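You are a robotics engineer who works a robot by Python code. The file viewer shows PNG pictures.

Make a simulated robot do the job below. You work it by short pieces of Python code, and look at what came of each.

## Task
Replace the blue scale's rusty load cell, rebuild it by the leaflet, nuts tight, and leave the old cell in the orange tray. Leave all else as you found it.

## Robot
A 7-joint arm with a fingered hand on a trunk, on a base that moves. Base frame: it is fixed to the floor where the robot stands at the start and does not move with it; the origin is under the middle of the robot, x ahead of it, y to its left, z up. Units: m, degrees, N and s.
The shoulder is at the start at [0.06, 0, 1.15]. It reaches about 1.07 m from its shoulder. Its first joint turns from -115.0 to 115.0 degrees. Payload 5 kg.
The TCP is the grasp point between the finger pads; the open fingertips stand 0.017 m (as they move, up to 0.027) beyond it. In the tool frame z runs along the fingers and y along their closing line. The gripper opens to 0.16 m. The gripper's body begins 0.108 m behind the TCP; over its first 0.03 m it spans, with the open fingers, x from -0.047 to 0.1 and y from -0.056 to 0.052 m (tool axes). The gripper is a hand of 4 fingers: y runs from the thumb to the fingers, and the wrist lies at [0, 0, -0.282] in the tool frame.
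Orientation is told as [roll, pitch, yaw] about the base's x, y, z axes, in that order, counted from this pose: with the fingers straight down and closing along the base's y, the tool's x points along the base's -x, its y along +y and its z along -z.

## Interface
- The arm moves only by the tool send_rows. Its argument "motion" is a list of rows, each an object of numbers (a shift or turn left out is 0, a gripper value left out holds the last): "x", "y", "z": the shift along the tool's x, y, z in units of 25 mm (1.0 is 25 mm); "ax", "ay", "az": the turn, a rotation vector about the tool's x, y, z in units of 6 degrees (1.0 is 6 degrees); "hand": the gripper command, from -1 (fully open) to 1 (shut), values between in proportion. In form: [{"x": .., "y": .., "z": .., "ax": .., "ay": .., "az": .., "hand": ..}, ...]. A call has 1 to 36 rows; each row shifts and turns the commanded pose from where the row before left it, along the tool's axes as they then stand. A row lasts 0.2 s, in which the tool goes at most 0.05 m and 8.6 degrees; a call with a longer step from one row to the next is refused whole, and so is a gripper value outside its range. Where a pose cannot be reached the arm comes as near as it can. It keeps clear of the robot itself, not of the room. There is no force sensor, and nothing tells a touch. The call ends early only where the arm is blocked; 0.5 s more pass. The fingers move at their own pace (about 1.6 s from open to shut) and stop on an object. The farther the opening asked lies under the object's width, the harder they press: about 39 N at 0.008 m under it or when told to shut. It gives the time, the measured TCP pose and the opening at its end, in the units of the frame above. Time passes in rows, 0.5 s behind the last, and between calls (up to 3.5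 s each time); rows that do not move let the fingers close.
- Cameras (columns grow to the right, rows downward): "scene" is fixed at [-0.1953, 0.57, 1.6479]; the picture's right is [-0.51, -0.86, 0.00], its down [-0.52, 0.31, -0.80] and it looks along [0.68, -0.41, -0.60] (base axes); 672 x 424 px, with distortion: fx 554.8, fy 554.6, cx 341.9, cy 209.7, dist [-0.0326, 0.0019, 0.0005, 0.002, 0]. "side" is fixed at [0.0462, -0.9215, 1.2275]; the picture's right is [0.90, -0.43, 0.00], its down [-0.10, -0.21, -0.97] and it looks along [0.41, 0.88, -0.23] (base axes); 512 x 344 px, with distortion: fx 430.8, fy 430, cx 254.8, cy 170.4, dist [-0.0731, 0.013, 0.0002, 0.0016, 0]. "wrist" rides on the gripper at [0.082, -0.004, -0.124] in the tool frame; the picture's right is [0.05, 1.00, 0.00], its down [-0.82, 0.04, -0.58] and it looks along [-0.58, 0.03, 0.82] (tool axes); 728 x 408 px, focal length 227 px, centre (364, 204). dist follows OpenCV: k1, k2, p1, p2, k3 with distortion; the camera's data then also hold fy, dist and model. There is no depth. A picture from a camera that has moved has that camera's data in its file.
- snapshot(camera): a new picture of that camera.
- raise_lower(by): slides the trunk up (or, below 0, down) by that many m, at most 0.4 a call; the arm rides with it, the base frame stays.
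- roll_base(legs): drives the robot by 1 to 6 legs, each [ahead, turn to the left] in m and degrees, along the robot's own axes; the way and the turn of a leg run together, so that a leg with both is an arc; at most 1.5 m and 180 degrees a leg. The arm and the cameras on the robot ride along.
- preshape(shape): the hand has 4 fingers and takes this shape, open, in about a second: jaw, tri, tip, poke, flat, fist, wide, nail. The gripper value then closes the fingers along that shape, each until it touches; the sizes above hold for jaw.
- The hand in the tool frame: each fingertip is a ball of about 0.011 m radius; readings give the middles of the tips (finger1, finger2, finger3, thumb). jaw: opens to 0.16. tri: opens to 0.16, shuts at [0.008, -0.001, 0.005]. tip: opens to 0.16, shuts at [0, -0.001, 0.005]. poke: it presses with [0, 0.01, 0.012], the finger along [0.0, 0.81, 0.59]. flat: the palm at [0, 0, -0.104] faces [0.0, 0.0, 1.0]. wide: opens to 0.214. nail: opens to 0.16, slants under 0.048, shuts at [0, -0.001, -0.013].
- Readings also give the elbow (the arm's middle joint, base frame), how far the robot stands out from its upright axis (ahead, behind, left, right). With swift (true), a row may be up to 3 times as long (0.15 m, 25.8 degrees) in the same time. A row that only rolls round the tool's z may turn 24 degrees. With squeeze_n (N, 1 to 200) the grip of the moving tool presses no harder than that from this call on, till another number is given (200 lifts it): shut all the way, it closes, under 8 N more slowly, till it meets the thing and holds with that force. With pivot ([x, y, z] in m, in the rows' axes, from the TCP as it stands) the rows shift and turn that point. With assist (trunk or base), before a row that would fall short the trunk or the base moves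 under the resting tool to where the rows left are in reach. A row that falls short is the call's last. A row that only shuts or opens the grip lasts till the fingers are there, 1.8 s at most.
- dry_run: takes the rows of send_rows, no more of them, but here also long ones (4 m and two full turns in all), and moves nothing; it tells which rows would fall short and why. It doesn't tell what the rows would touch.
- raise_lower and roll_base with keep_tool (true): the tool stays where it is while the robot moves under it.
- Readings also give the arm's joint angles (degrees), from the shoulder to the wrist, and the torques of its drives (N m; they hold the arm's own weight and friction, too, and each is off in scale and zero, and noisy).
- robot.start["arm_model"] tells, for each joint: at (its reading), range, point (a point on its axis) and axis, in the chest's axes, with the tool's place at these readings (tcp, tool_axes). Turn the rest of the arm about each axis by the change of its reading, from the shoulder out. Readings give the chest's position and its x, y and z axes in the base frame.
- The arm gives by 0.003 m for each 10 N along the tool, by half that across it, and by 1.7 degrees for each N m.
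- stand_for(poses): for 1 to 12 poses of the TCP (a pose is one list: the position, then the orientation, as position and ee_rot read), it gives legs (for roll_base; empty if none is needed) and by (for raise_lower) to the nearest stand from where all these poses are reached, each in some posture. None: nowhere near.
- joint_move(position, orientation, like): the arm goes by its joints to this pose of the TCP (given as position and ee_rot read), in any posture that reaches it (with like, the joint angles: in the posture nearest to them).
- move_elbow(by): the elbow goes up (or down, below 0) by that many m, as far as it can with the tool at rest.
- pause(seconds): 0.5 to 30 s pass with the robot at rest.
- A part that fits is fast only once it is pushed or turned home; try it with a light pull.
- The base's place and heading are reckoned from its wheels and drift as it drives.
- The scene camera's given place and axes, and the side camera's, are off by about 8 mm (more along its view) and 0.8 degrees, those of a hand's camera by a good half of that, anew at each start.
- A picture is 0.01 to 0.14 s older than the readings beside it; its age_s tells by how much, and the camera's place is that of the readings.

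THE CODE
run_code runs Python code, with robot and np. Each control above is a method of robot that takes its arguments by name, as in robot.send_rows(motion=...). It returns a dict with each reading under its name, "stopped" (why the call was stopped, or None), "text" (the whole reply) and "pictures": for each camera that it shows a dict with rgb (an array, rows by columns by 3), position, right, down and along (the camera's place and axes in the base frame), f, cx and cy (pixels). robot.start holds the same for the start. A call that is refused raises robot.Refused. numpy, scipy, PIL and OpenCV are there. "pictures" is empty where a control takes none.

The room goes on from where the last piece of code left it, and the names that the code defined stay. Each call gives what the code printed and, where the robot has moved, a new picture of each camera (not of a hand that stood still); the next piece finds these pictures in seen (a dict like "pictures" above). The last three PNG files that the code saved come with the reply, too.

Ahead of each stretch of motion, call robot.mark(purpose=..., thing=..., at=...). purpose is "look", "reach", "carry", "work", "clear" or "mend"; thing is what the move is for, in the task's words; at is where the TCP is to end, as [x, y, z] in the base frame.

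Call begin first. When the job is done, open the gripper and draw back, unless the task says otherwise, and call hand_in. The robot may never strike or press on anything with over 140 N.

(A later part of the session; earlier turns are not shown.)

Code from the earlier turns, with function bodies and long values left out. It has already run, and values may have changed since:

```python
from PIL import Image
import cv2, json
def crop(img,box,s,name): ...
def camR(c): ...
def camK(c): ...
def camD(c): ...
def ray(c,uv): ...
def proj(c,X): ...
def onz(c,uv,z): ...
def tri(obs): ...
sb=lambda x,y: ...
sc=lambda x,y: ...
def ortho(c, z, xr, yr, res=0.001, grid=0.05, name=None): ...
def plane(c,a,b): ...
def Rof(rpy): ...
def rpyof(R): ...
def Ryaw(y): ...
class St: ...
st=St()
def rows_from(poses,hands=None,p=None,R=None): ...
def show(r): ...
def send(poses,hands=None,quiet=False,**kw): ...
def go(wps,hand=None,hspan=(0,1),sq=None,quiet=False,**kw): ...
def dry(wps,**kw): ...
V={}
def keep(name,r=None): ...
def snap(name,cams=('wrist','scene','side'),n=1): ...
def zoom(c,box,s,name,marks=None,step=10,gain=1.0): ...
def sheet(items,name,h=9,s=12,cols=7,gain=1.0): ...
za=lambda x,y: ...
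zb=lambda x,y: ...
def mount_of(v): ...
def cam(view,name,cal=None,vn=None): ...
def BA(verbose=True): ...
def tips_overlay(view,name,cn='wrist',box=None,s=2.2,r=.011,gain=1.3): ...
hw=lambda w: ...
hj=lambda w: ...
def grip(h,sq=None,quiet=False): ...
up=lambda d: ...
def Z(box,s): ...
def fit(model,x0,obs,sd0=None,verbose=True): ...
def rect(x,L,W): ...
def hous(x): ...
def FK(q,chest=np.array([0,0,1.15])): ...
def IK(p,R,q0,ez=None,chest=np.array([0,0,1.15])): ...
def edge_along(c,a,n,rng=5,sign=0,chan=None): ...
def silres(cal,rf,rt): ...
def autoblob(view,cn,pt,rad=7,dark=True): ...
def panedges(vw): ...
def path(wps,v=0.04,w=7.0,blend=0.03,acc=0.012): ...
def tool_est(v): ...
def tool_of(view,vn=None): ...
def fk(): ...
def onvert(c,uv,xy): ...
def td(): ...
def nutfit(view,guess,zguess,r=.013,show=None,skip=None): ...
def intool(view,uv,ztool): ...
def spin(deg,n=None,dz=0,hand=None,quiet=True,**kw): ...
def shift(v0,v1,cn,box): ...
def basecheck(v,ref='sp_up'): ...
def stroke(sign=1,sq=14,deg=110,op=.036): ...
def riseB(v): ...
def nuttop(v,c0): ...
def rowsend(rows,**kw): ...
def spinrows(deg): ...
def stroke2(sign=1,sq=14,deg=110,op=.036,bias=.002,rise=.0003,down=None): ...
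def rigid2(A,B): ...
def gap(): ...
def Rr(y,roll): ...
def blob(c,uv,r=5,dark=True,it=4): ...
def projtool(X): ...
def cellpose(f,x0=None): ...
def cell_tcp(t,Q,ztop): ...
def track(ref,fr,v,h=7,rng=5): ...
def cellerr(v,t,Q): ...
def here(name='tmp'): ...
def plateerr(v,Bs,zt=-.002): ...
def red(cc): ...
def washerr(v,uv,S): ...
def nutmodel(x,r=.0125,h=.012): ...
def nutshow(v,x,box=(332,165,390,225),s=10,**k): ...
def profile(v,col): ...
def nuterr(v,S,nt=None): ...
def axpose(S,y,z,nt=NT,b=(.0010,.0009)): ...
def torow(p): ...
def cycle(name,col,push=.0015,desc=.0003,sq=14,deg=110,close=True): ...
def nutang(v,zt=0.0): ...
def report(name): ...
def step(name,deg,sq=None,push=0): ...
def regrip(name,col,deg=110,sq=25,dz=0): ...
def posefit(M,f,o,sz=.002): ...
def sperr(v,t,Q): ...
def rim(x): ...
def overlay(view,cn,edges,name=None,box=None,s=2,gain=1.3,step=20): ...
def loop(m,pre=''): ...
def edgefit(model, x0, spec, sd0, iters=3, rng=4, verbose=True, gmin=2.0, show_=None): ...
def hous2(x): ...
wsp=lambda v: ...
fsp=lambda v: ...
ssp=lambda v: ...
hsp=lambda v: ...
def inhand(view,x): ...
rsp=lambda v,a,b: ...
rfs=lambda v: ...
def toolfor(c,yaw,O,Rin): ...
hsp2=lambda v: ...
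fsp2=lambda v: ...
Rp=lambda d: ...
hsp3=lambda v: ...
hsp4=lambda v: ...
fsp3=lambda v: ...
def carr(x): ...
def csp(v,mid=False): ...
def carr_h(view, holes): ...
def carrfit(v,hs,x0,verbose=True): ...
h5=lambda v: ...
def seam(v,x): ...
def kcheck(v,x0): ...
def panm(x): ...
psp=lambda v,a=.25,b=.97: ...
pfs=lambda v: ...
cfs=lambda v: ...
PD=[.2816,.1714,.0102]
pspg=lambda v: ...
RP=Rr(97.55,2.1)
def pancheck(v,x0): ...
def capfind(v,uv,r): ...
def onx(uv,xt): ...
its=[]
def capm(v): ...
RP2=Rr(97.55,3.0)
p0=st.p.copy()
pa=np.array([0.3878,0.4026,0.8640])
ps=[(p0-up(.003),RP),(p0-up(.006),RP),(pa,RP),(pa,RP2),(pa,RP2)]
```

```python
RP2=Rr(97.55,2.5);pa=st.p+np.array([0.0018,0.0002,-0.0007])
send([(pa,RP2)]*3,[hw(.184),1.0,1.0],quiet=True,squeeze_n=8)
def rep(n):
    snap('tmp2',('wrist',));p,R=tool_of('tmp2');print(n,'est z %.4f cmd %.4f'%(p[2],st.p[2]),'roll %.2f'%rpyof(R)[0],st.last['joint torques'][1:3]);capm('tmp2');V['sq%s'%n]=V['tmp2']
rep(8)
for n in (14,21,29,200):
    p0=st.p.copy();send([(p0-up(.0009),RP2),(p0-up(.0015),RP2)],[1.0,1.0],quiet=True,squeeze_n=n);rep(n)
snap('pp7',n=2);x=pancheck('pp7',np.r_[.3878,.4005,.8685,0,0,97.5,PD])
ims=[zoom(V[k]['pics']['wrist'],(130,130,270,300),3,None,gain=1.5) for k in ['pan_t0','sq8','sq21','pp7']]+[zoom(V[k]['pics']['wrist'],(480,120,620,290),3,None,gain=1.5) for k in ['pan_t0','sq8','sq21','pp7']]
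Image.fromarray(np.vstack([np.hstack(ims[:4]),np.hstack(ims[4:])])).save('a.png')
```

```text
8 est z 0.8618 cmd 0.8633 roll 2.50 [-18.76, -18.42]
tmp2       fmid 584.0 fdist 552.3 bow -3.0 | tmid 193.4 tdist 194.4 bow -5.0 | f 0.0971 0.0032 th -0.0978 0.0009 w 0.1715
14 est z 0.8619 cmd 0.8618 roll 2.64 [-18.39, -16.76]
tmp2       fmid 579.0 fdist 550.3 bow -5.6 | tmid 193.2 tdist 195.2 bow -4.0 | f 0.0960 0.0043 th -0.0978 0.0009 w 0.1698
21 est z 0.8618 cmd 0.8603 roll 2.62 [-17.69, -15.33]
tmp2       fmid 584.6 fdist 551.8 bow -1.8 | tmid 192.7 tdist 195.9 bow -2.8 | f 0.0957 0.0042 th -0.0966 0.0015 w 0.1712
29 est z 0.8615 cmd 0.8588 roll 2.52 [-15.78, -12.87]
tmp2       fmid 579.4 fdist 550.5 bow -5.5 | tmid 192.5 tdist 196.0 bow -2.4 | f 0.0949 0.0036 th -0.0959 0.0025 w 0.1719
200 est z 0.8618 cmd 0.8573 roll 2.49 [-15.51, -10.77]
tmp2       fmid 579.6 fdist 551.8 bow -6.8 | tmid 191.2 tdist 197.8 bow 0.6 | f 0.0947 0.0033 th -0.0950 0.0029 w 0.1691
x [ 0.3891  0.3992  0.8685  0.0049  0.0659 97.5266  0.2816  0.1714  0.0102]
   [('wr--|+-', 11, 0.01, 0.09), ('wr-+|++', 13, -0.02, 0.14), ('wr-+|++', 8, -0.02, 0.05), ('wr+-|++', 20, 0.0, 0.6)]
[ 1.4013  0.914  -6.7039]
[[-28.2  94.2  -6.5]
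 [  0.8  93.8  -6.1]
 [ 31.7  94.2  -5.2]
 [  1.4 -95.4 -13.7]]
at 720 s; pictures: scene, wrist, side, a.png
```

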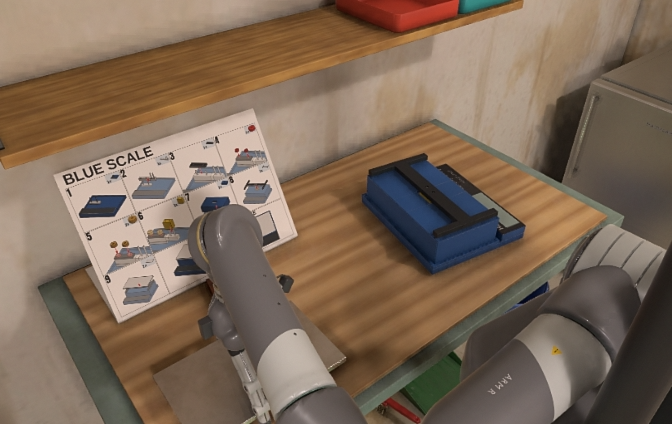

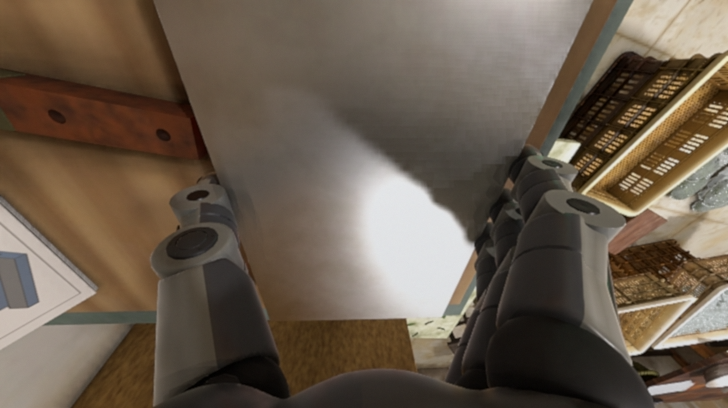

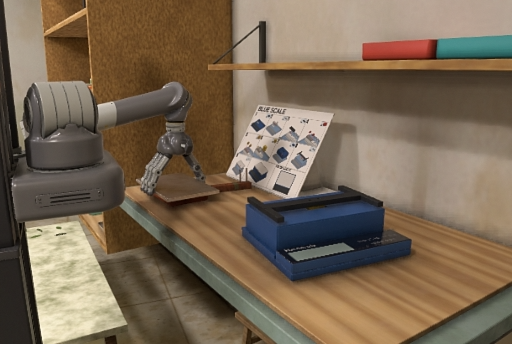

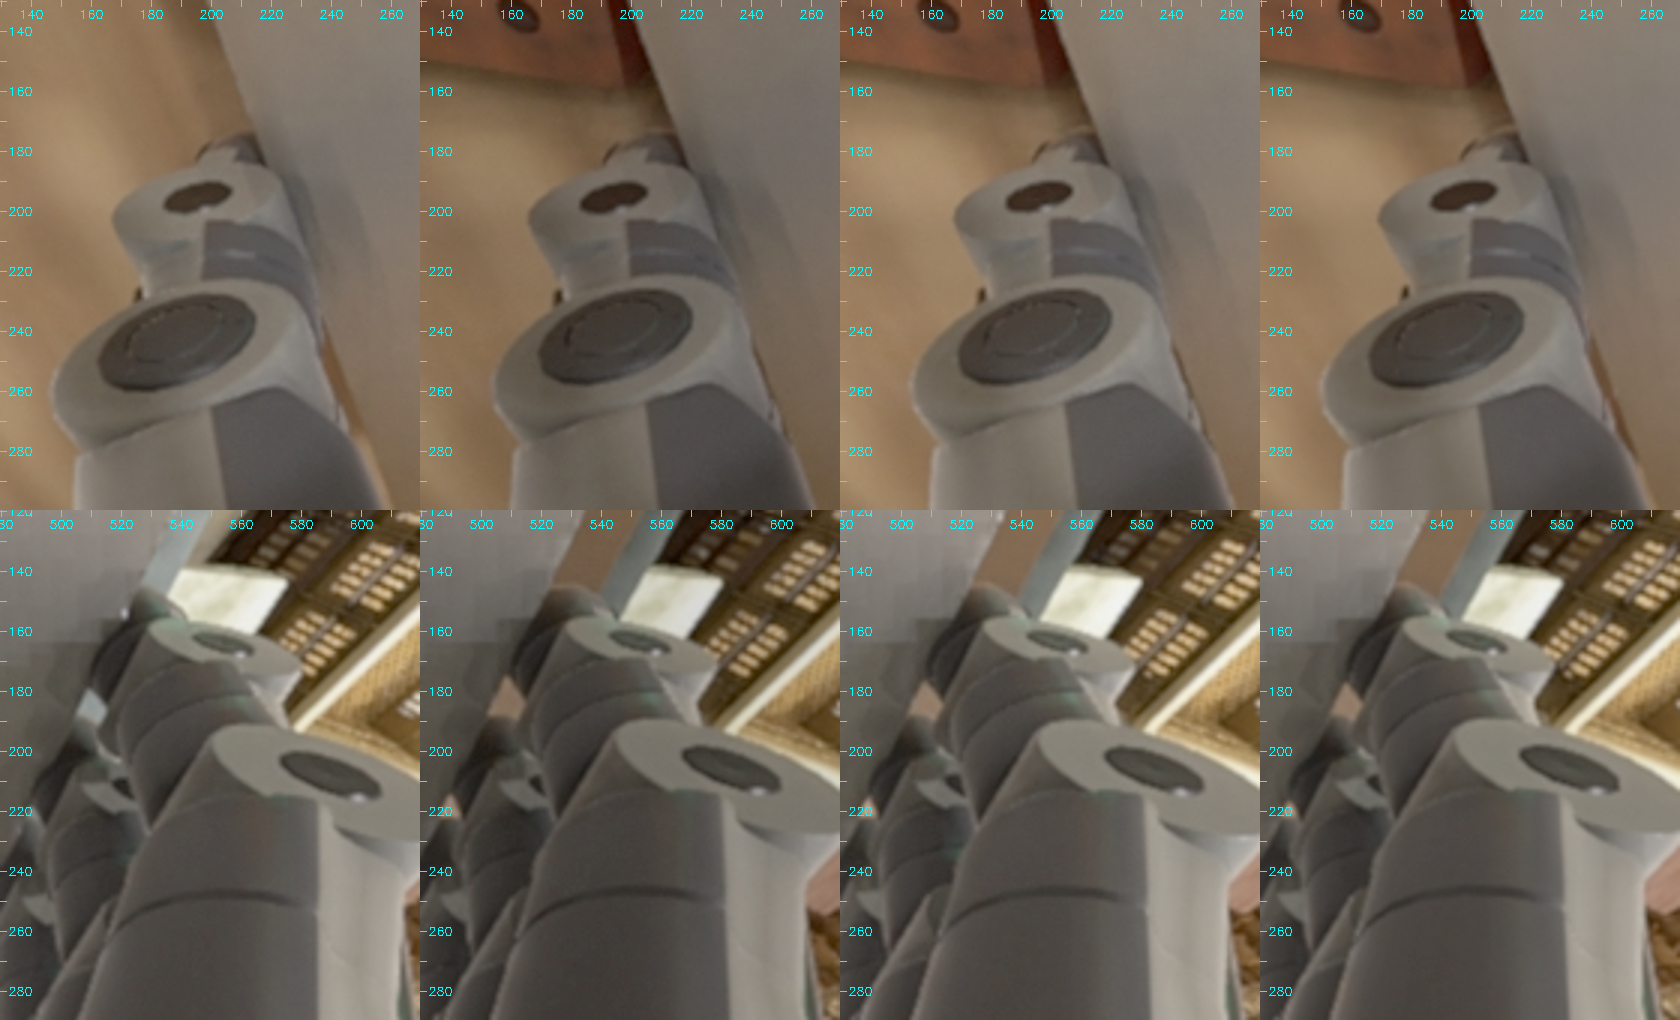

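```python
robot.mark(purpose='carry',thing='pan',at=[0.578,-0.1224,0.929])
go([(st.p+up(0.0075),RP2)],v=0.004,quiet=True);rep('u1')
go([(st.p+up(0.006),RP2)],v=0.003,quiet=True);rep('u2')
fk();td();snap('pp8',n=3)
p,R=tool_of('pp8');O4,R4=inhand('pp7',x)
xa=pancheck('pp8',np.r_[p+R@O4-up(.001),0.5,0,97.5,PD])
overlay('pp8','wrist',loop(panm(xa)),'a.png')
zoom(V['pp8']['pics']['side'],(115,130,255,220),8,'c.png',gain=1.4,step=5);
```

```text
u1 est z 0.8631 cmd 0.8648 roll 2.44 [-17.94, -18.05]
tmp2       fmid 579.4 fdist 550.6 bow -5.5 | tmid 190.9 tdist 198.1 bow 1.2 | f 0.0949 0.0039 th -0.0962 0.0018 w 0.1677
u2 est z 0.8686 cmd 0.8708 roll 2.85 [-20.35, -19.35]
tmp2       fmid 582.3 fdist 548.5 bow -0.3 | tmid 190.1 tdist 200.8 bow 4.7 | f 0.0949 0.0039 th -0.0943 0.0029 w 0.1629
  est [0.3888 0.4017 0.8686] est-cmd [-0.8 -1.1 -2.2] [ 0.07  0.38 -0.04]
  f2 [-0.0004  0.0945  0.0045] thumb [ 0.0003 -0.0943  0.0029] gap 0.1662 idle [0.0948 0.0037]
x [ 0.3855  0.4001  0.8726 -2.5953  1.0159 96.8715  0.2816  0.1714  0.0102]
   [('wr--|+-', 11, -0.02, 0.14), ('wr-+|++', 12, -0.07, 0.99), ('wr-+|++', 8, -0.1, 0.36), ('wr+-|++', 20, 0.0, 0.28)]
[ 1.1761  3.825  -3.7373]
[[-29.4  91.    0.6]
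 [  0.6  91.1   0.4]
 [ 30.3  92.1   2. ]
 [  2.2 -97.  -15.9]]
at 721 s; pictures: scene, wrist, side, a.png, c.png
```

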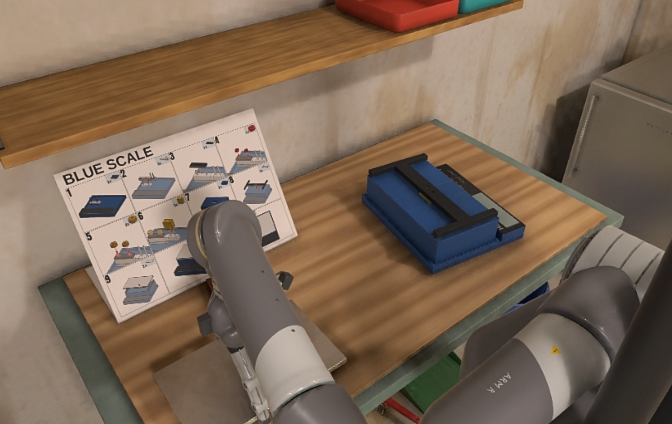

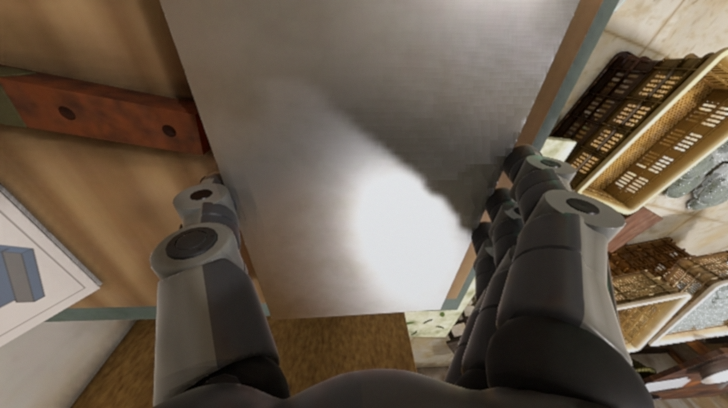

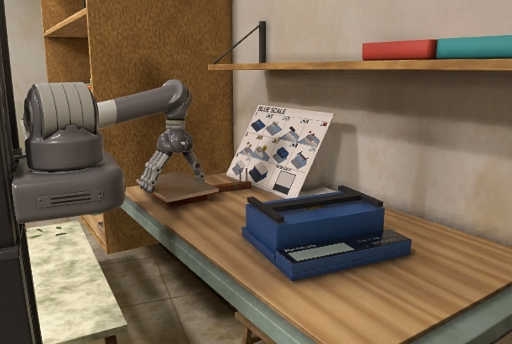

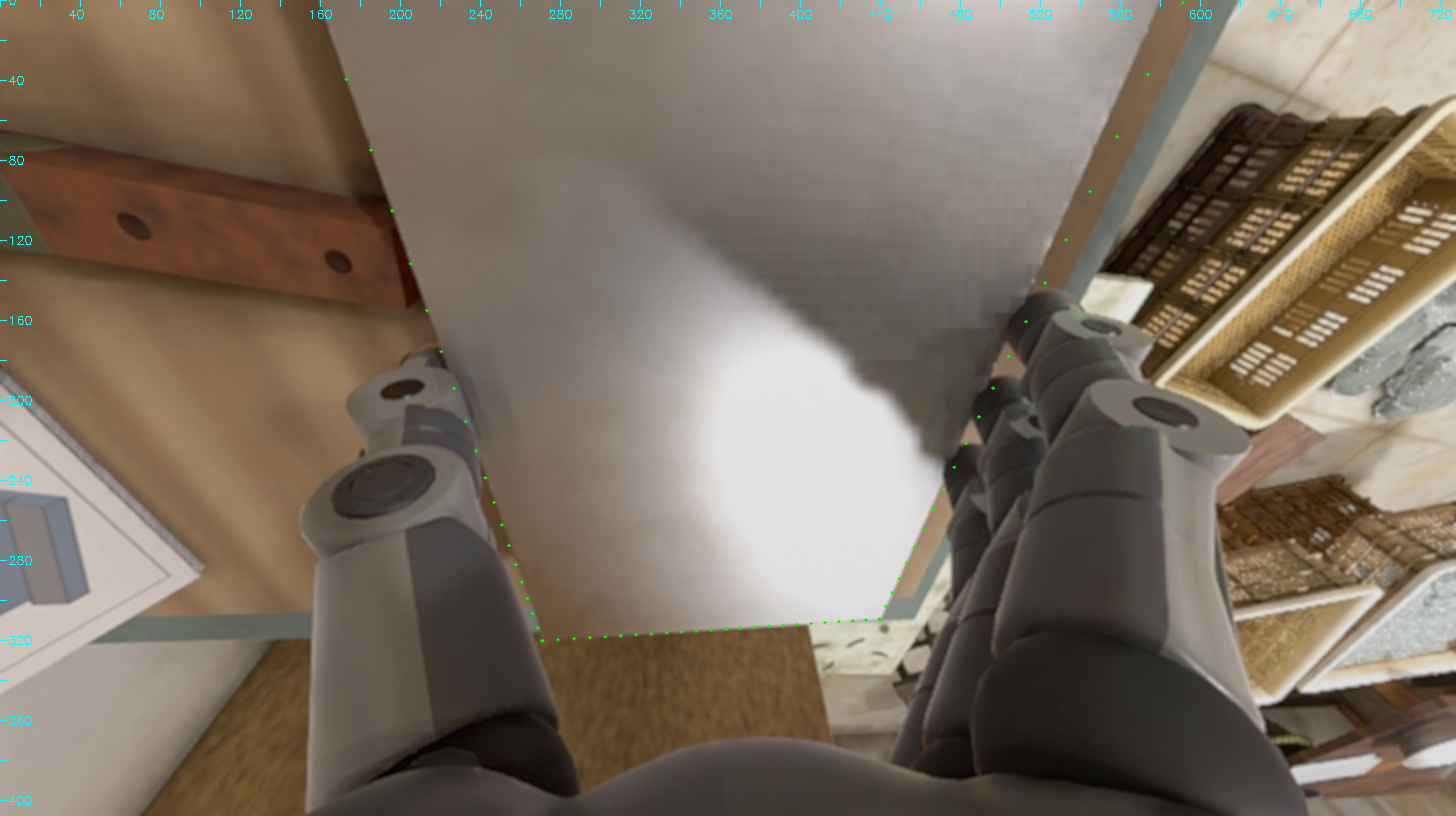

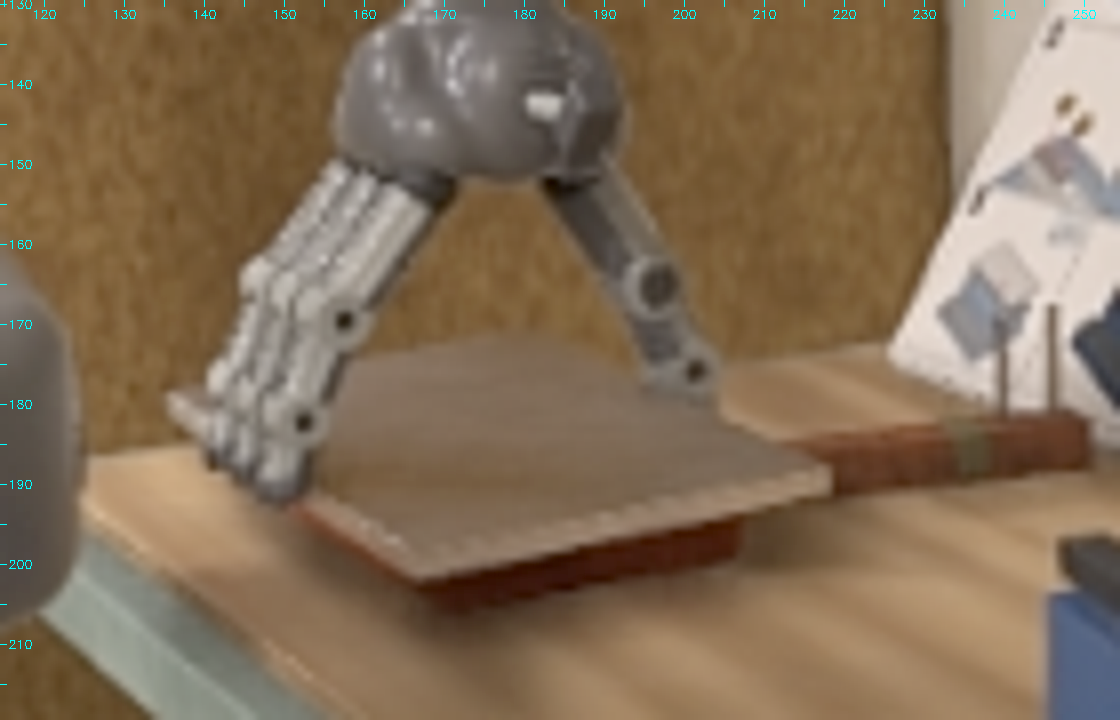

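```python
xa=pancheck('pp8',np.r_[.3885,.4,.871,-2.4,0,97.5,PD])
V['squ1']['pics']['wrist'];_=pancheck('squ1',np.r_[.3885,.4,.8685,0,0,97.5,PD])
for n in (8,14,21,29): _=pancheck('sq%d'%n,np.r_[.3885,.4,.8685,0,0,97.5,PD])
_=pancheck2=None
pspg2=lambda v:[(v,'wrist','--','+-',.12,.38,15),(v,'wrist','-+','++',.12,.33,15),(v,'wrist','-+','++',.8,.97,8),(v,'wrist','+-','++',.05,.95,20)]
for v,r0 in [('pan_grip5',-3.3),('pan_up5',-2.6),('pan_up6',-2.5),('pan_grip',0)]:
    p,R=tool_of(v);print(v);_=pancheck(v,np.r_[p[0]+.002,p[1],p[2]+(.0076 if v!='pan_grip' else .001),r0,0,rpyof(R)[2],PD])
# pad profile: views from the side of an open hand
best=[]
for k,v in V.items():
    if 'side' in v['pics'] and 'r' in v and v['r'].get('shape') in('jaw','wide','tip','nail'):
        c=cam(k,'side');p,R=tool_of(k);d=p-c['position'];L=np.linalg.norm(d);best.append((abs(R[:,0]@d)/L,L,k,v['r']['shape']))
print(sorted(best,reverse=True)[:12])
```

```text
x [ 0.387   0.3994  0.8706 -2.3046  0.0232 97.4372  0.2816  0.1714  0.0102]
   [('wr--|+-', 11, -0.03, 0.11), ('wr-+|++', 13, 0.02, 0.16), ('wr-+|++', 8, -0.04, 0.05), ('wr+-|++', 20, 0.01, 0.28)]
[ 2.1256  2.2921 -1.8888]
[[-27.6  92.6   2.7]
 [  2.4  92.4   1.9]
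 [ 32.1  93.2   3. ]
 [  2.  -95.8 -13.4]]
x [ 0.3889  0.3989  0.8689 -0.1869  0.0289 97.4866  0.2816  0.1714  0.0102]
   [('wr--|+-', 11, -0.02, 0.1), ('wr-+|++', 13, 0.08, 0.19), ('wr-+|++', 8, -0.05, 0.08), ('wr+-|++', 20, -0.02, 0.4)]
[ 1.8008  0.9268 -5.8336]
[[-27.9  94.2  -5.3]
 [  2.1  94.   -6. ]
 [ 31.8  94.7  -5. ]
 [  2.2 -96.7 -12.1]]
x [ 0.3887  0.3996  0.8685 -0.0867  0.035  97.4948  0.2816  0.1714  0.0102]
   [('wr--|+-', 11, -0.0, 0.1), ('wr-+|++', 13, -0.0, 0.2), ('wr-+|++', 8, -0.03, 0.05), ('wr+-|++', 20, -0.03, 0.4)]
[ 1.5607  0.6066 -6.6123]
[[-28.6  96.7  -5.3]
 [  1.1  96.6  -5.7]
 [ 31.6  97.2  -5.4]
 [  1.8 -98.  -11.9]]
x [ 0.3889  0.3992  0.8684 -0.0885  0.0556 97.4603  0.2816  0.1714  0.0102]
   [('wr--|+-', 11, -0.05, 0.1), ('wr-+|++', 13, 0.01, 0.18), ('wr-+|++', 8, -0.03, 0.05), ('wr+-|++', 20, -0.02, 0.36)]
[ 1.8392  0.4447 -6.4738]
[[-27.7  95.7  -6. ]
 [  2.2  96.3  -6.3]
 [ 31.8  95.9  -6.4]
 [  2.1 -97.8 -12. ]]
x [ 0.389   0.3997  0.8684  0.1298  0.0298 97.4762  0.2816  0.1714  0.0102]
   [('wr--|+-', 11, -0.02, 0.1), ('wr-+|++', 13, 0.01, 0.18), ('wr-+|++', 8, -0.02, 0.05), ('wr+-|++', 20, 0.01, 0.62)]
[ 1.4964  0.4914 -6.5728]
[[-27.8  94.7  -6.1]
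 [  1.9  96.2  -6.8]
 [ 31.5  95.8  -6.9]
 [  1.4 -96.6 -12.3]]
x [ 0.3887  0.3994  0.8683  0.0018 -0.0031 97.5313  0.2816  0.1714  0.0102]
   [('wr--|+-', 11, -0.04, 0.09), ('wr-+|++', 13, 0.04, 0.15), ('wr-+|++', 8, -0.04, 0.09), ('wr+-|++', 20, -0.03, 0.62)]
[ 1.6643  0.3559 -6.7836]
[[-28.   94.8  -6.4]
 [  1.7  95.1  -6.3]
 [ 31.1  94.8  -5.9]
 [  2.6 -95.8 -13.5]]
pan_grip5
x [ 0.5756 -0.123   0.9343 -3.4163 -1.0259 -2.5985  0.2816  0.1714  0.0102]
   [('wr--|+-', 11, -0.03, 0.41), ('wr-+|++', 10, 0.06, 1.01), ('wr-+|++', 8, -0.02, 0.33), ('wr+-|++', 20, 0.06, 0.26)]
[ 2.5207  0.8327 -8.7318]
[[-27.5  96.4  -7.3]
 [  2.8  95.6  -7.9]
 [ 32.4  96.3  -8.6]
 [  1.7 -94.7 -13.6]]
pan_up5
x [ 0.5774 -0.1207  0.9391 -2.842  -0.1978 -3.2108  0.2816  0.1714  0.0102]
   [('wr--|+-', 11, -0.04, 0.38), ('wr-+|++', 13, -0.0, 0.1), ('wr-+|++', 8, 0.03, 0.06), ('wr+-|++', 20, 0.01, 0.18)]
[ 1.7455  1.8381 -9.7614]
[[-29.   93.8  -8.3]
 [  1.7  94.3  -8.2]
 [ 30.7  94.7  -9.2]
 [  2.5 -95.9 -14.2]]
pan_up6
x [ 0.5797 -0.1212  0.9605 -2.7785 -0.5843 -3.0394  0.2816  0.1714  0.0102]
   [('wr--|+-', 11, -0.03, 0.38), ('wr-+|++', 13, -0.0, 0.12), ('wr-+|++', 8, -0.01, 0.12), ('wr+-|++', 20, 0.06, 0.6)]
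[ 0.2906  1.7562 -8.2695]
[[-30.1  94.4  -7.8]
 [ -0.6  95.3  -7.6]
 [ 29.5  94.6  -7.9]
 [  0.7 -95.9 -12.7]]
pan_grip
x [ 0.578  -0.1266  0.9374 -0.4995 -0.133  -4.239   0.2816  0.1714  0.0102]
   [('wr--|+-', 11, -0.07, 0.27), ('wr-+|++', 13, 0.03, 0.11), ('wr-+|++', 8, -0.01, 0.13), ('wr+-|++', 20, 0.08, 0.82)]
[ 2.0287  0.495  -2.4064]
[[-29.   93.3  -6.1]
 [  1.9  93.5  -6. ]
 [ 31.5  93.4  -6.6]
 [  2.6 -95.9  -4.4]]
[(np.float64(0.9411261999103702), np.float64(0.9857573591067166), 'nB12', 'tip'), (np.float64(0.9401836901394248), np.float64(0.9844203719377329), 'nB15', 'tip'), (np.float64(0.939996950622478), np.float64(0.9867319101006005), 'nB6', 'tip'), (np.float64(0.9399926775160011), np.float64(0.9854826876288512), 'nB14', 'tip'), (np.float64(0.9399490973819511), np.float64(0.9866673460492463), 'nB10', 'tip'), (np.float64(0.9395919575638451), np.float64(0.9850312965730851), 'nB13', 'tip'), (np.float64(0.9395890092542875), np.float64(0.9869691590360576), 'nB5', 'tip'), (np.float64(0.939396849127795), np.float64(0.9867385393652641), 'nB9', 'tip'), (np.float64(0.9391565826385811), np.float64(0.9869968359101114), 'nB4', 'tip'), (np.float64(0.9390405125202113), np.float64(0.9866273238363021), 'nB3', 'tip'), (np.float64(0.9389773799924349), np.float64(0.9857733700106177), 'nB11', 'tip'), (np.float64(0.9386875923221821), np.float64(0.9863595356190695), 'nB8', 'tip')]
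at 721 s; pictures: none, as the robot has not moved
```

```python
c0=cam('pp0','wrist')
zoom(c0,(400,0,600,300),4,'a.png',gain=1.2)
for v in ['pp6','pp1']:
    Image.fromarray(np.hstack([zoom(V[v]['pics']['wrist'],(120,165,240,300),6,None,gain=1.5,step=5),zoom(V[v]['pics']['wrist'],(520,135,660,270),6,None,gain=1.5,step=5)])).save('b.png' if v=='pp6' else 'c.png')
for a in [(531,20),(500,100),(475,170),(450,240)]:
    e,g=edge_along(c0,np.array(a,float),np.array([1.,0]),rng=10,chan=(-1,0,.6));print(e,onz(c0,e,.832).round(4))
S=cam('kk6','scene')
for a in [(330,410),(350,398),(315,420)]:
    e,g=edge_along(S,np.array(a,float),np.array([.5,.86]),rng=10,chan=(-1,0,.6));print(e,onz(S,e,.832).round(4))
```

```text
[533.4993  20.    ] [0.2744 0.2772 0.832 ]
[502.5163 100.    ] [0.2668 0.333  0.832 ]
[475.5472 170.    ] [0.2573 0.4023 0.832 ]
[448.5353 240.    ] [0.2433 0.5053 0.832 ]
[331.4597 412.5107] [0.262  0.3152 0.832 ]
[350.6636 399.1414] [0.2674 0.2746 0.832 ]
[316.484  422.5524] [0.2585 0.3453 0.832 ]
at 721 s; pictures: a.png, b.png, c.png
```

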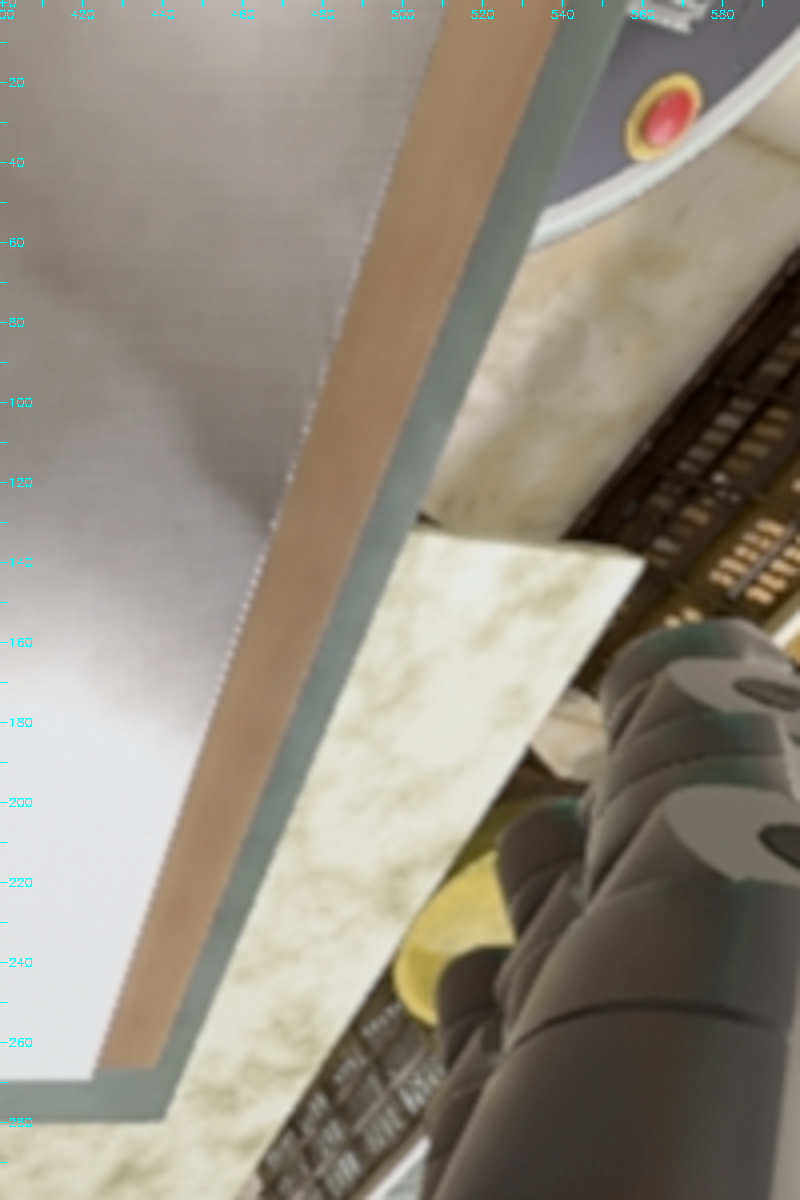

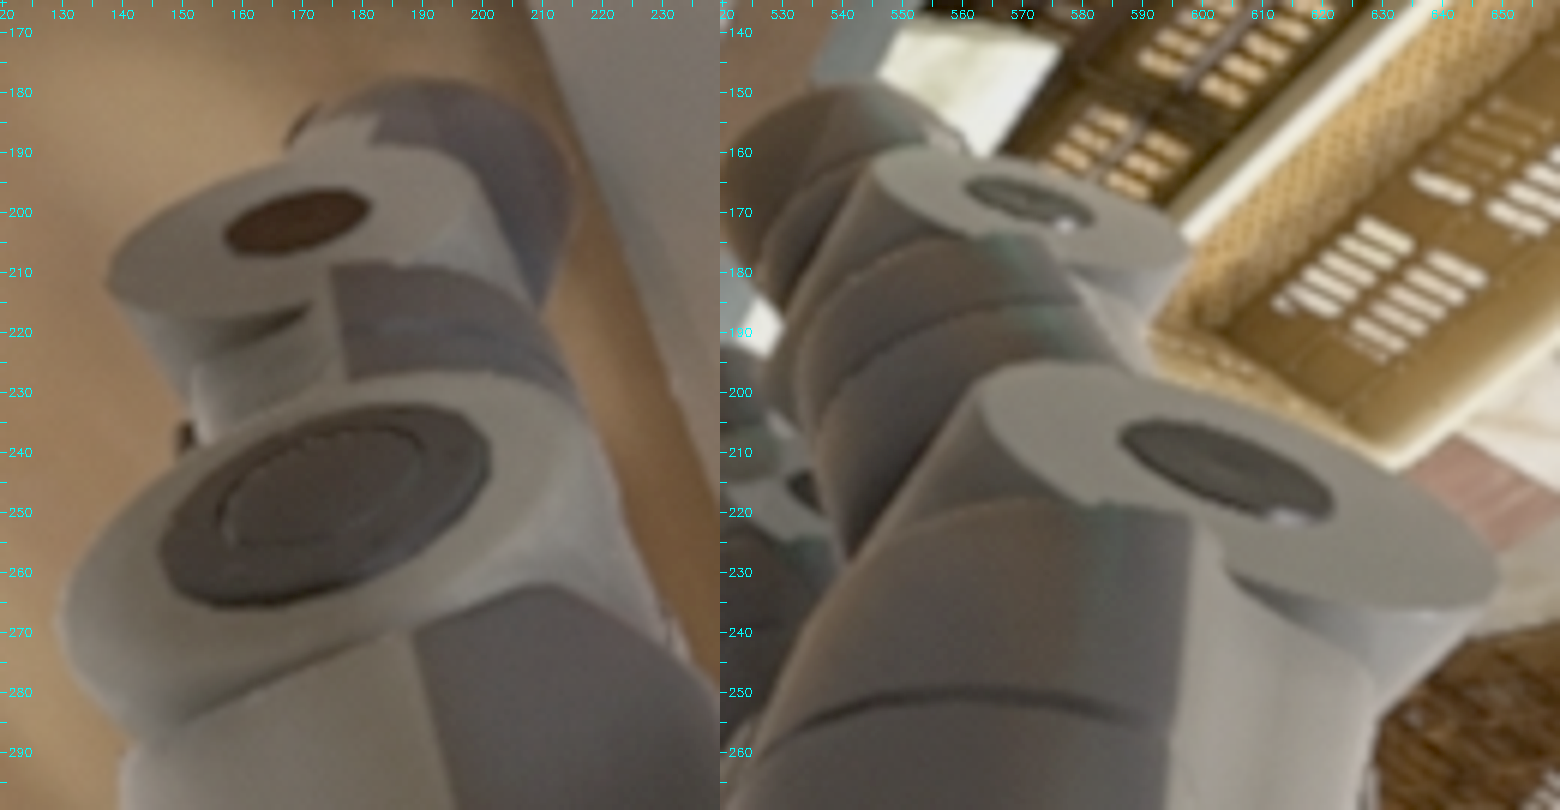

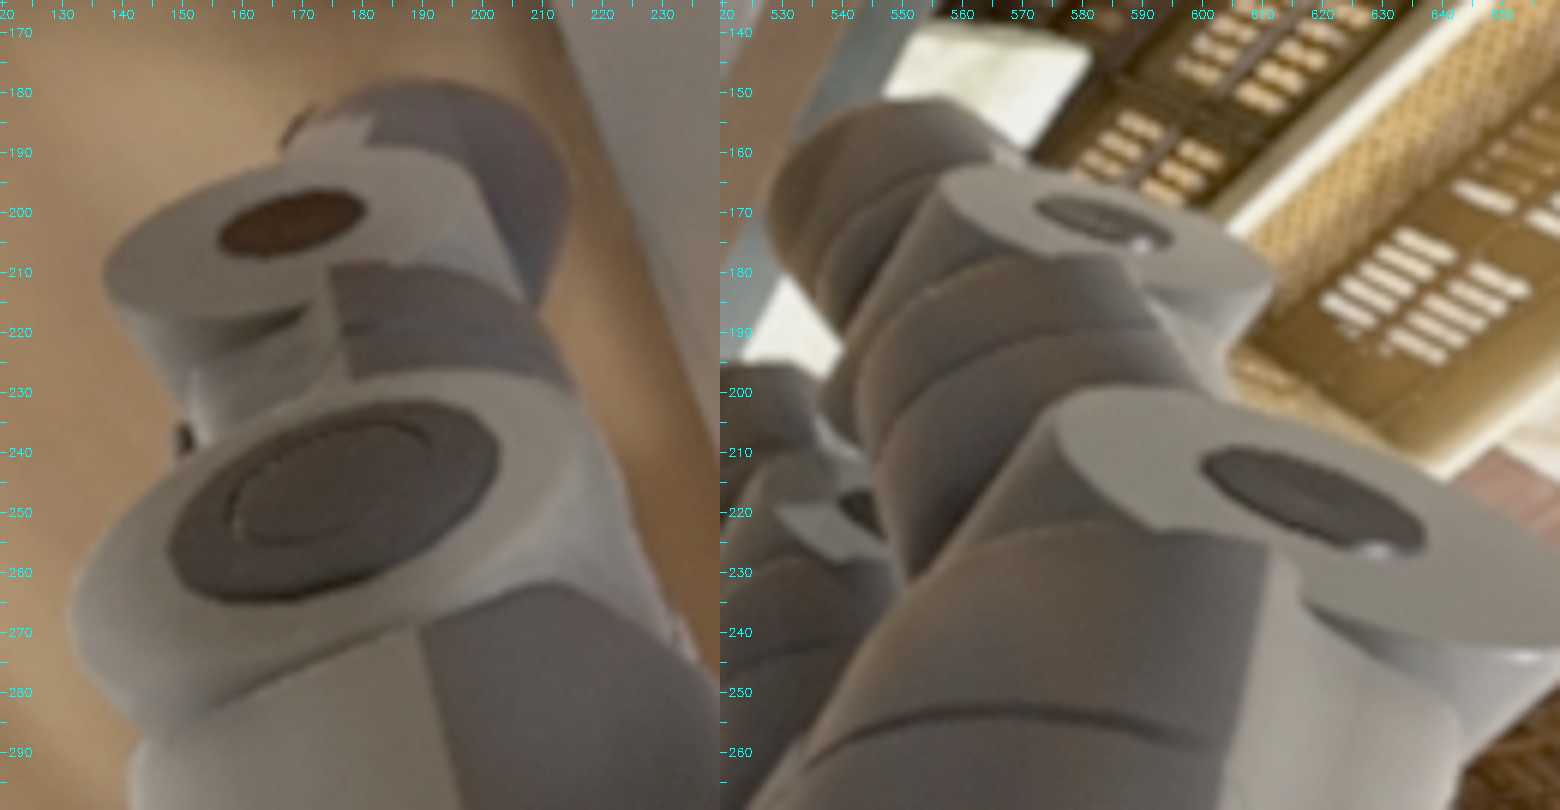

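```python
robot.mark(purpose='mend',thing='pan',at=[0.3885,0.402,0.860])
RP3=Rr(97.55,1.9);p0=st.p.copy();pa=np.array([0.3892,0.4015,0.8646])
send([(p0-up(.001),RP2),(p0-up(.003),RP2),(pa,RP3),(pa,RP3)],[hw(.176),hw(.182),hw(.182),hw(.182)],quiet=True);fk();td();snap('pp9',('wrist',))
x=pancheck('pp9',np.r_[.388,.4,.8685,0,0,97.5,PD])
```

```text
est [0.3878 0.3999 0.8619] est-cmd [-1.4 -1.6 -2.7] [ 0.1  -0.05 -0.01]
  f2 [0.0004 0.1023 0.    ] thumb [ 0.     -0.104  -0.0024] gap 0.1837 idle [ 0.102  -0.0005]
x [ 0.3875  0.4001  0.869   0.2479  0.1391 97.4803  0.2816  0.1714  0.0102]
   [('wr--|+-', 12, 0.01, 0.12), ('wr-+|++', 13, -0.02, 0.17), ('wr-+|++', 8, -0.04, 0.08), ('wr+-|++', 20, 0.04, 0.66)]
[-0.1295  0.2723 -7.0601]
[[ -30.2  101.8   -3.8]
 [  -0.6  102.2   -4.2]
 [  29.7  101.9   -4.1]
 [   0.  -104.1   -7.6]]
at 723 s; pictures: scene, wrist, side
```

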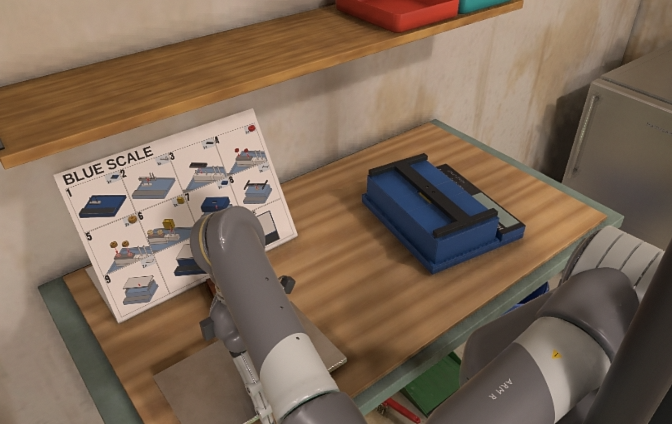

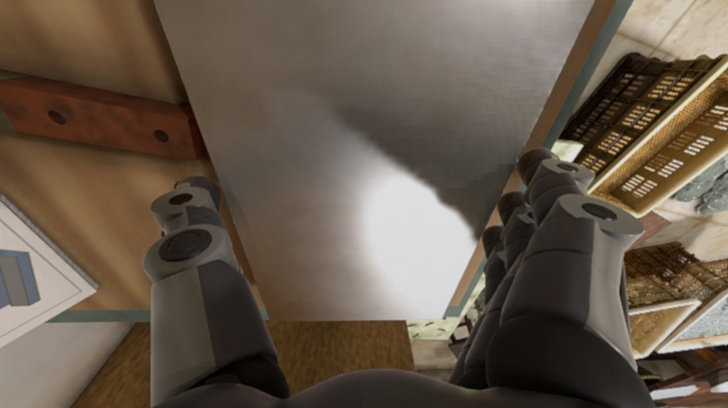

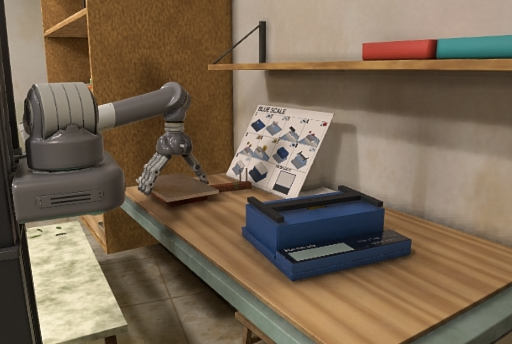

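```python
send([(st.p.copy(),RP3)]*2,[1.0,1.0],quiet=True,squeeze_n=10);rep('b10')
for n in (20,30,200):
    p0=st.p.copy();send([(p0-up(.0012),RP3),(p0-up(.002),RP3)],[1.0,1.0],quiet=True,squeeze_n=n);rep('b%d'%n)
x=pancheck('sqb200',np.r_[.388,.4,.8685,0,0,97.5,PD])
go([(st.p-up(0.006),RP3)],v=0.003,quiet=True);rep('bw1')
x=pancheck('sqbw1',x)
```

```text
b10 est z 0.8624 cmd 0.8646 roll 1.92 [-18.67, -18.93]
tmp2       fmid 589.7 fdist 554.1 bow 0.8 | tmid 193.6 tdist 194.8 bow -4.7 | f 0.0962 0.0032 th -0.0983 0.0018 w 0.1733
b20 est z 0.8624 cmd 0.8626 roll 1.97 [-17.09, -16.34]
tmp2       fmid 587.7 fdist 553.4 bow -0.5 | tmid 193.4 tdist 196.2 bow -3.2 | f 0.0962 0.0032 th -0.0971 0.0020 w 0.1723
b30 est z 0.8624 cmd 0.8606 roll 2.10 [-16.58, -13.53]
tmp2       fmid 586.9 fdist 553.2 bow -1.0 | tmid 193.0 tdist 197.8 bow -1.2 | f 0.0962 0.0032 th -0.0962 0.0018 w 0.1708
b200 est z 0.8625 cmd 0.8586 roll 2.02 [-15.81, -11.54]
tmp2       fmid 581.9 fdist 552.7 bow -5.6 | tmid 192.8 tdist 198.4 bow -0.4 | f 0.0960 0.0031 th -0.0946 0.0020 w 0.1697
x [ 0.3874  0.4007  0.8687  0.0941  0.1273 97.5229  0.2816  0.1714  0.0102]
   [('wr--|+-', 12, -0.01, 0.11), ('wr-+|++', 13, 0.0, 0.19), ('wr-+|++', 8, -0.01, 0.07), ('wr+-|++', 20, 0.0, 0.57)]
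[-0.175   0.9179 -6.1667]
[[-30.4  95.5  -6.4]
 [ -0.4  95.   -5.8]
 [ 30.   95.4  -6.2]
 [ -0.3 -95.2 -11.4]]
bw1 est z 0.8615 cmd 0.8526 roll 1.94 [-12.36, -4.54]
tmp2       fmid 582.8 fdist 554.0 bow -6.1 | tmid 193.0 tdist 199.2 bow 0.2 | f 0.0960 0.0033 th -0.0946 0.0020 w 0.1696
x [ 0.3875  0.4003  0.8684  0.1383  0.123  97.5238  0.2816  0.1714  0.0102]
   [('wr--|+-', 12, -0.01, 0.09), ('wr-+|++', 13, 0.04, 0.16), ('wr-+|++', 8, -0.02, 0.05), ('wr+-|++', 20, -0.03, 0.55)]
[-0.0426  1.4391 -6.8428]
[[-30.2  95.   -7.3]
 [ -0.3  94.5  -7.1]
 [ 30.2  94.9  -7. ]
 [ -0.1 -95.7 -11.9]]
at 727 s; pictures: scene, wrist, side
```

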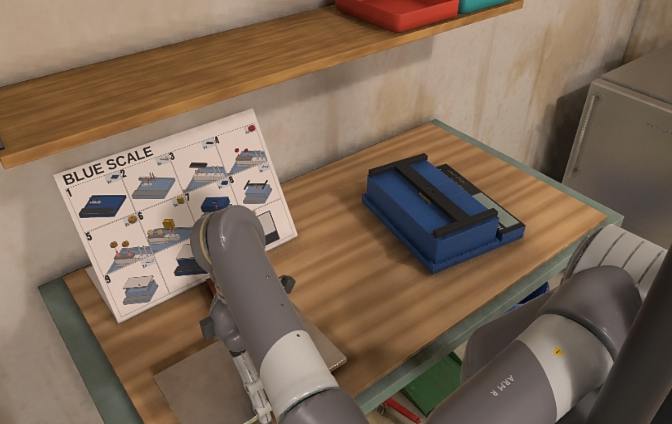

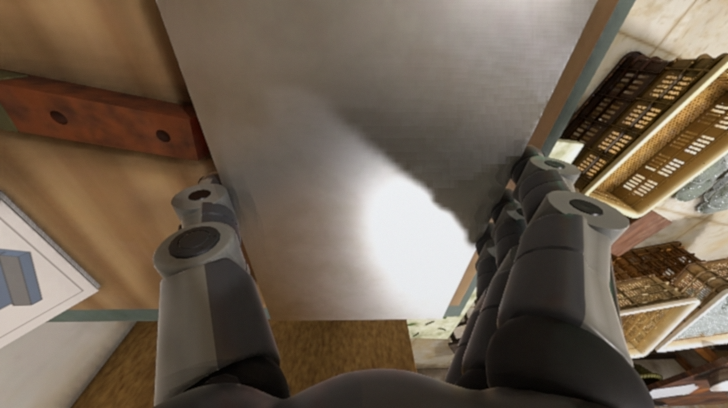

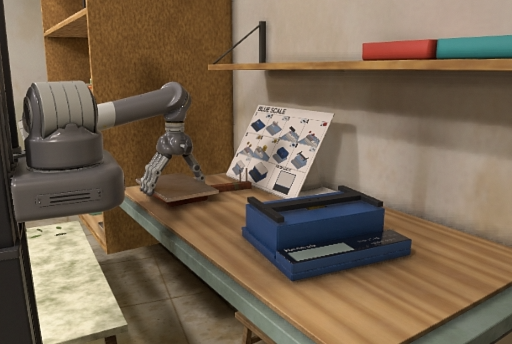

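```python
go([(st.p-up(0.0045),RP3)],v=0.003,quiet=True);rep('bw2')
x=pancheck('sqbw2',x)
```

```text
bw2 est z 0.8599 cmd 0.8481 roll 1.91 [-10.06, 0.74]
tmp2       fmid 582.9 fdist 554.6 bow -6.6 | tmid 193.0 tdist 199.2 bow 0.2 | f 0.0969 0.0031 th -0.0946 0.0020 w 0.1702
x [ 0.3872  0.4004  0.8673  0.3364  0.1204 97.5215  0.2816  0.1714  0.0102]
   [('wr--|+-', 12, -0.02, 0.09), ('wr-+|++', 14, 0.04, 0.16), ('wr-+|++', 8, -0.03, 0.04), ('wr+-|++', 20, -0.05, 0.7)]
[-0.5133  1.3944 -7.3968]
[[-30.7  95.   -8.3]
 [ -1.   95.8  -7.8]
 [ 29.2  96.4  -7.7]
 [ -0.6 -95.7 -12. ]]
at 727 s; pictures: scene, wrist, side
```

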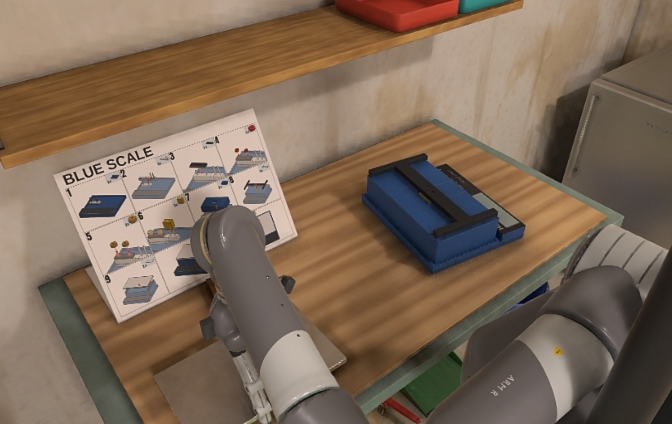

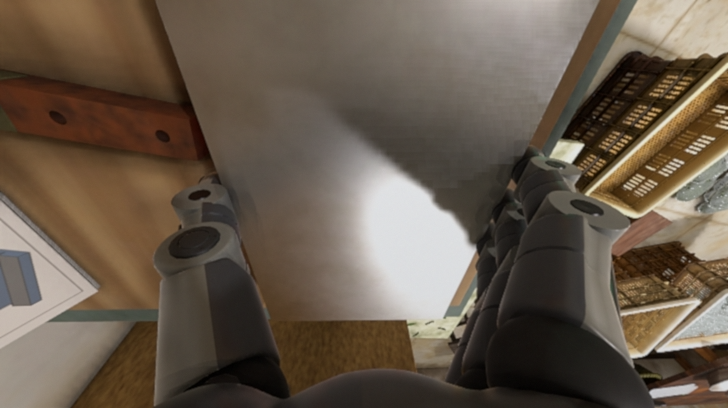

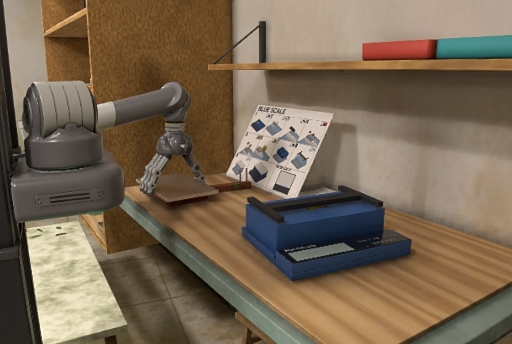

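```python
robot.mark(purpose='carry',thing='pan',at=[0.578,-0.1224,0.929])
go([(st.p+up(0.014),RP3,0.006),(st.p+up(0.0245),RP3,0.002)],v=0.006,quiet=True);rep('bu')
fk();td();snap('pq0',n=3)
p,R=tool_of('pq0')
for r0,dz in [(0,.006),(2,.003),(-2,.003)]: xa=pancheck('pq0',np.r_[p[0],p[1],p[2]+dz,r0,0,97.5,PD])
zoom(V['pq0']['pics']['side'],(115,130,255,220),8,'c.png',gain=1.4,step=5);
```

```text
bu est z 0.8743 cmd 0.8726 roll 2.87 [-17.7, -16.8]
tmp2       fmid 572.5 fdist 534.3 bow 6.2 | tmid 214.6 tdist 236.3 bow 15.8 | f 0.0957 0.0040 th -0.0911 0.0043 w 0.163
  est [0.3884 0.4    0.8726] est-cmd [-0.8 -1.5  0. ] [ 0.03  0.57 -0.06]
  f2 [0.     0.0962 0.0037] thumb [ 0.0006 -0.0911  0.0043] gap 0.1647 idle [0.0954 0.004 ]
x [ 0.3873  0.409   0.8796 -1.1138  1.5342 97.4805  0.2816  0.1714  0.0102]
   [('wr--|+-', 13, -0.08, 1.02), ('wr-+|++', 15, 0.4, 1.15), ('wr-+|++', 8, -0.38, 0.95), ('wr+-|++', 20, -0.07, 1.01)]
[-8.8666  0.8136 -4.7071]
[[-39.2  95.   -3.1]
 [ -8.8  95.7  -1.8]
 [ 20.6  95.1  -1.5]
 [ -9.  -91.  -15.9]]
x [ 0.3928  0.3951  0.8769  4.1201 -1.17   95.8268  0.2816  0.1714  0.0102]
   [('wr--|+-', 8, -0.01, 0.86), ('wr-+|++', 9, 0.03, 1.33), ('wr-+|++', 8, 0.04, 0.81), ('wr+-|++', 20, -0.03, 1.19)]
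[ 5.6281 -2.9543 -2.182 ]
[[-27.7  97.5  -7.5]
 [  2.7  99.1  -7.8]
 [ 32.1  99.3  -8.9]
 [  7.4 -88.1  -5. ]]
x [ 0.389   0.413   0.8761  0.8179  1.3753 98.8209  0.2816  0.1714  0.0102]
   [('wr--|+-', 12, -0.02, 1.0), ('wr-+|++', 15, -0.05, 1.41), ('wr-+|++', 8, 0.06, 1.11), ('wr+-|++', 19, 0.0, 0.94)]
[-12.6181  -1.5245  -1.2778]
[[-40.8  98.   -2.7]
 [-10.4  98.1  -1.5]
 [ 19.   96.8  -1.3]
 [-14.9 -89.   -9.5]]
at 730 s; pictures: scene, wrist, side, c.png
```

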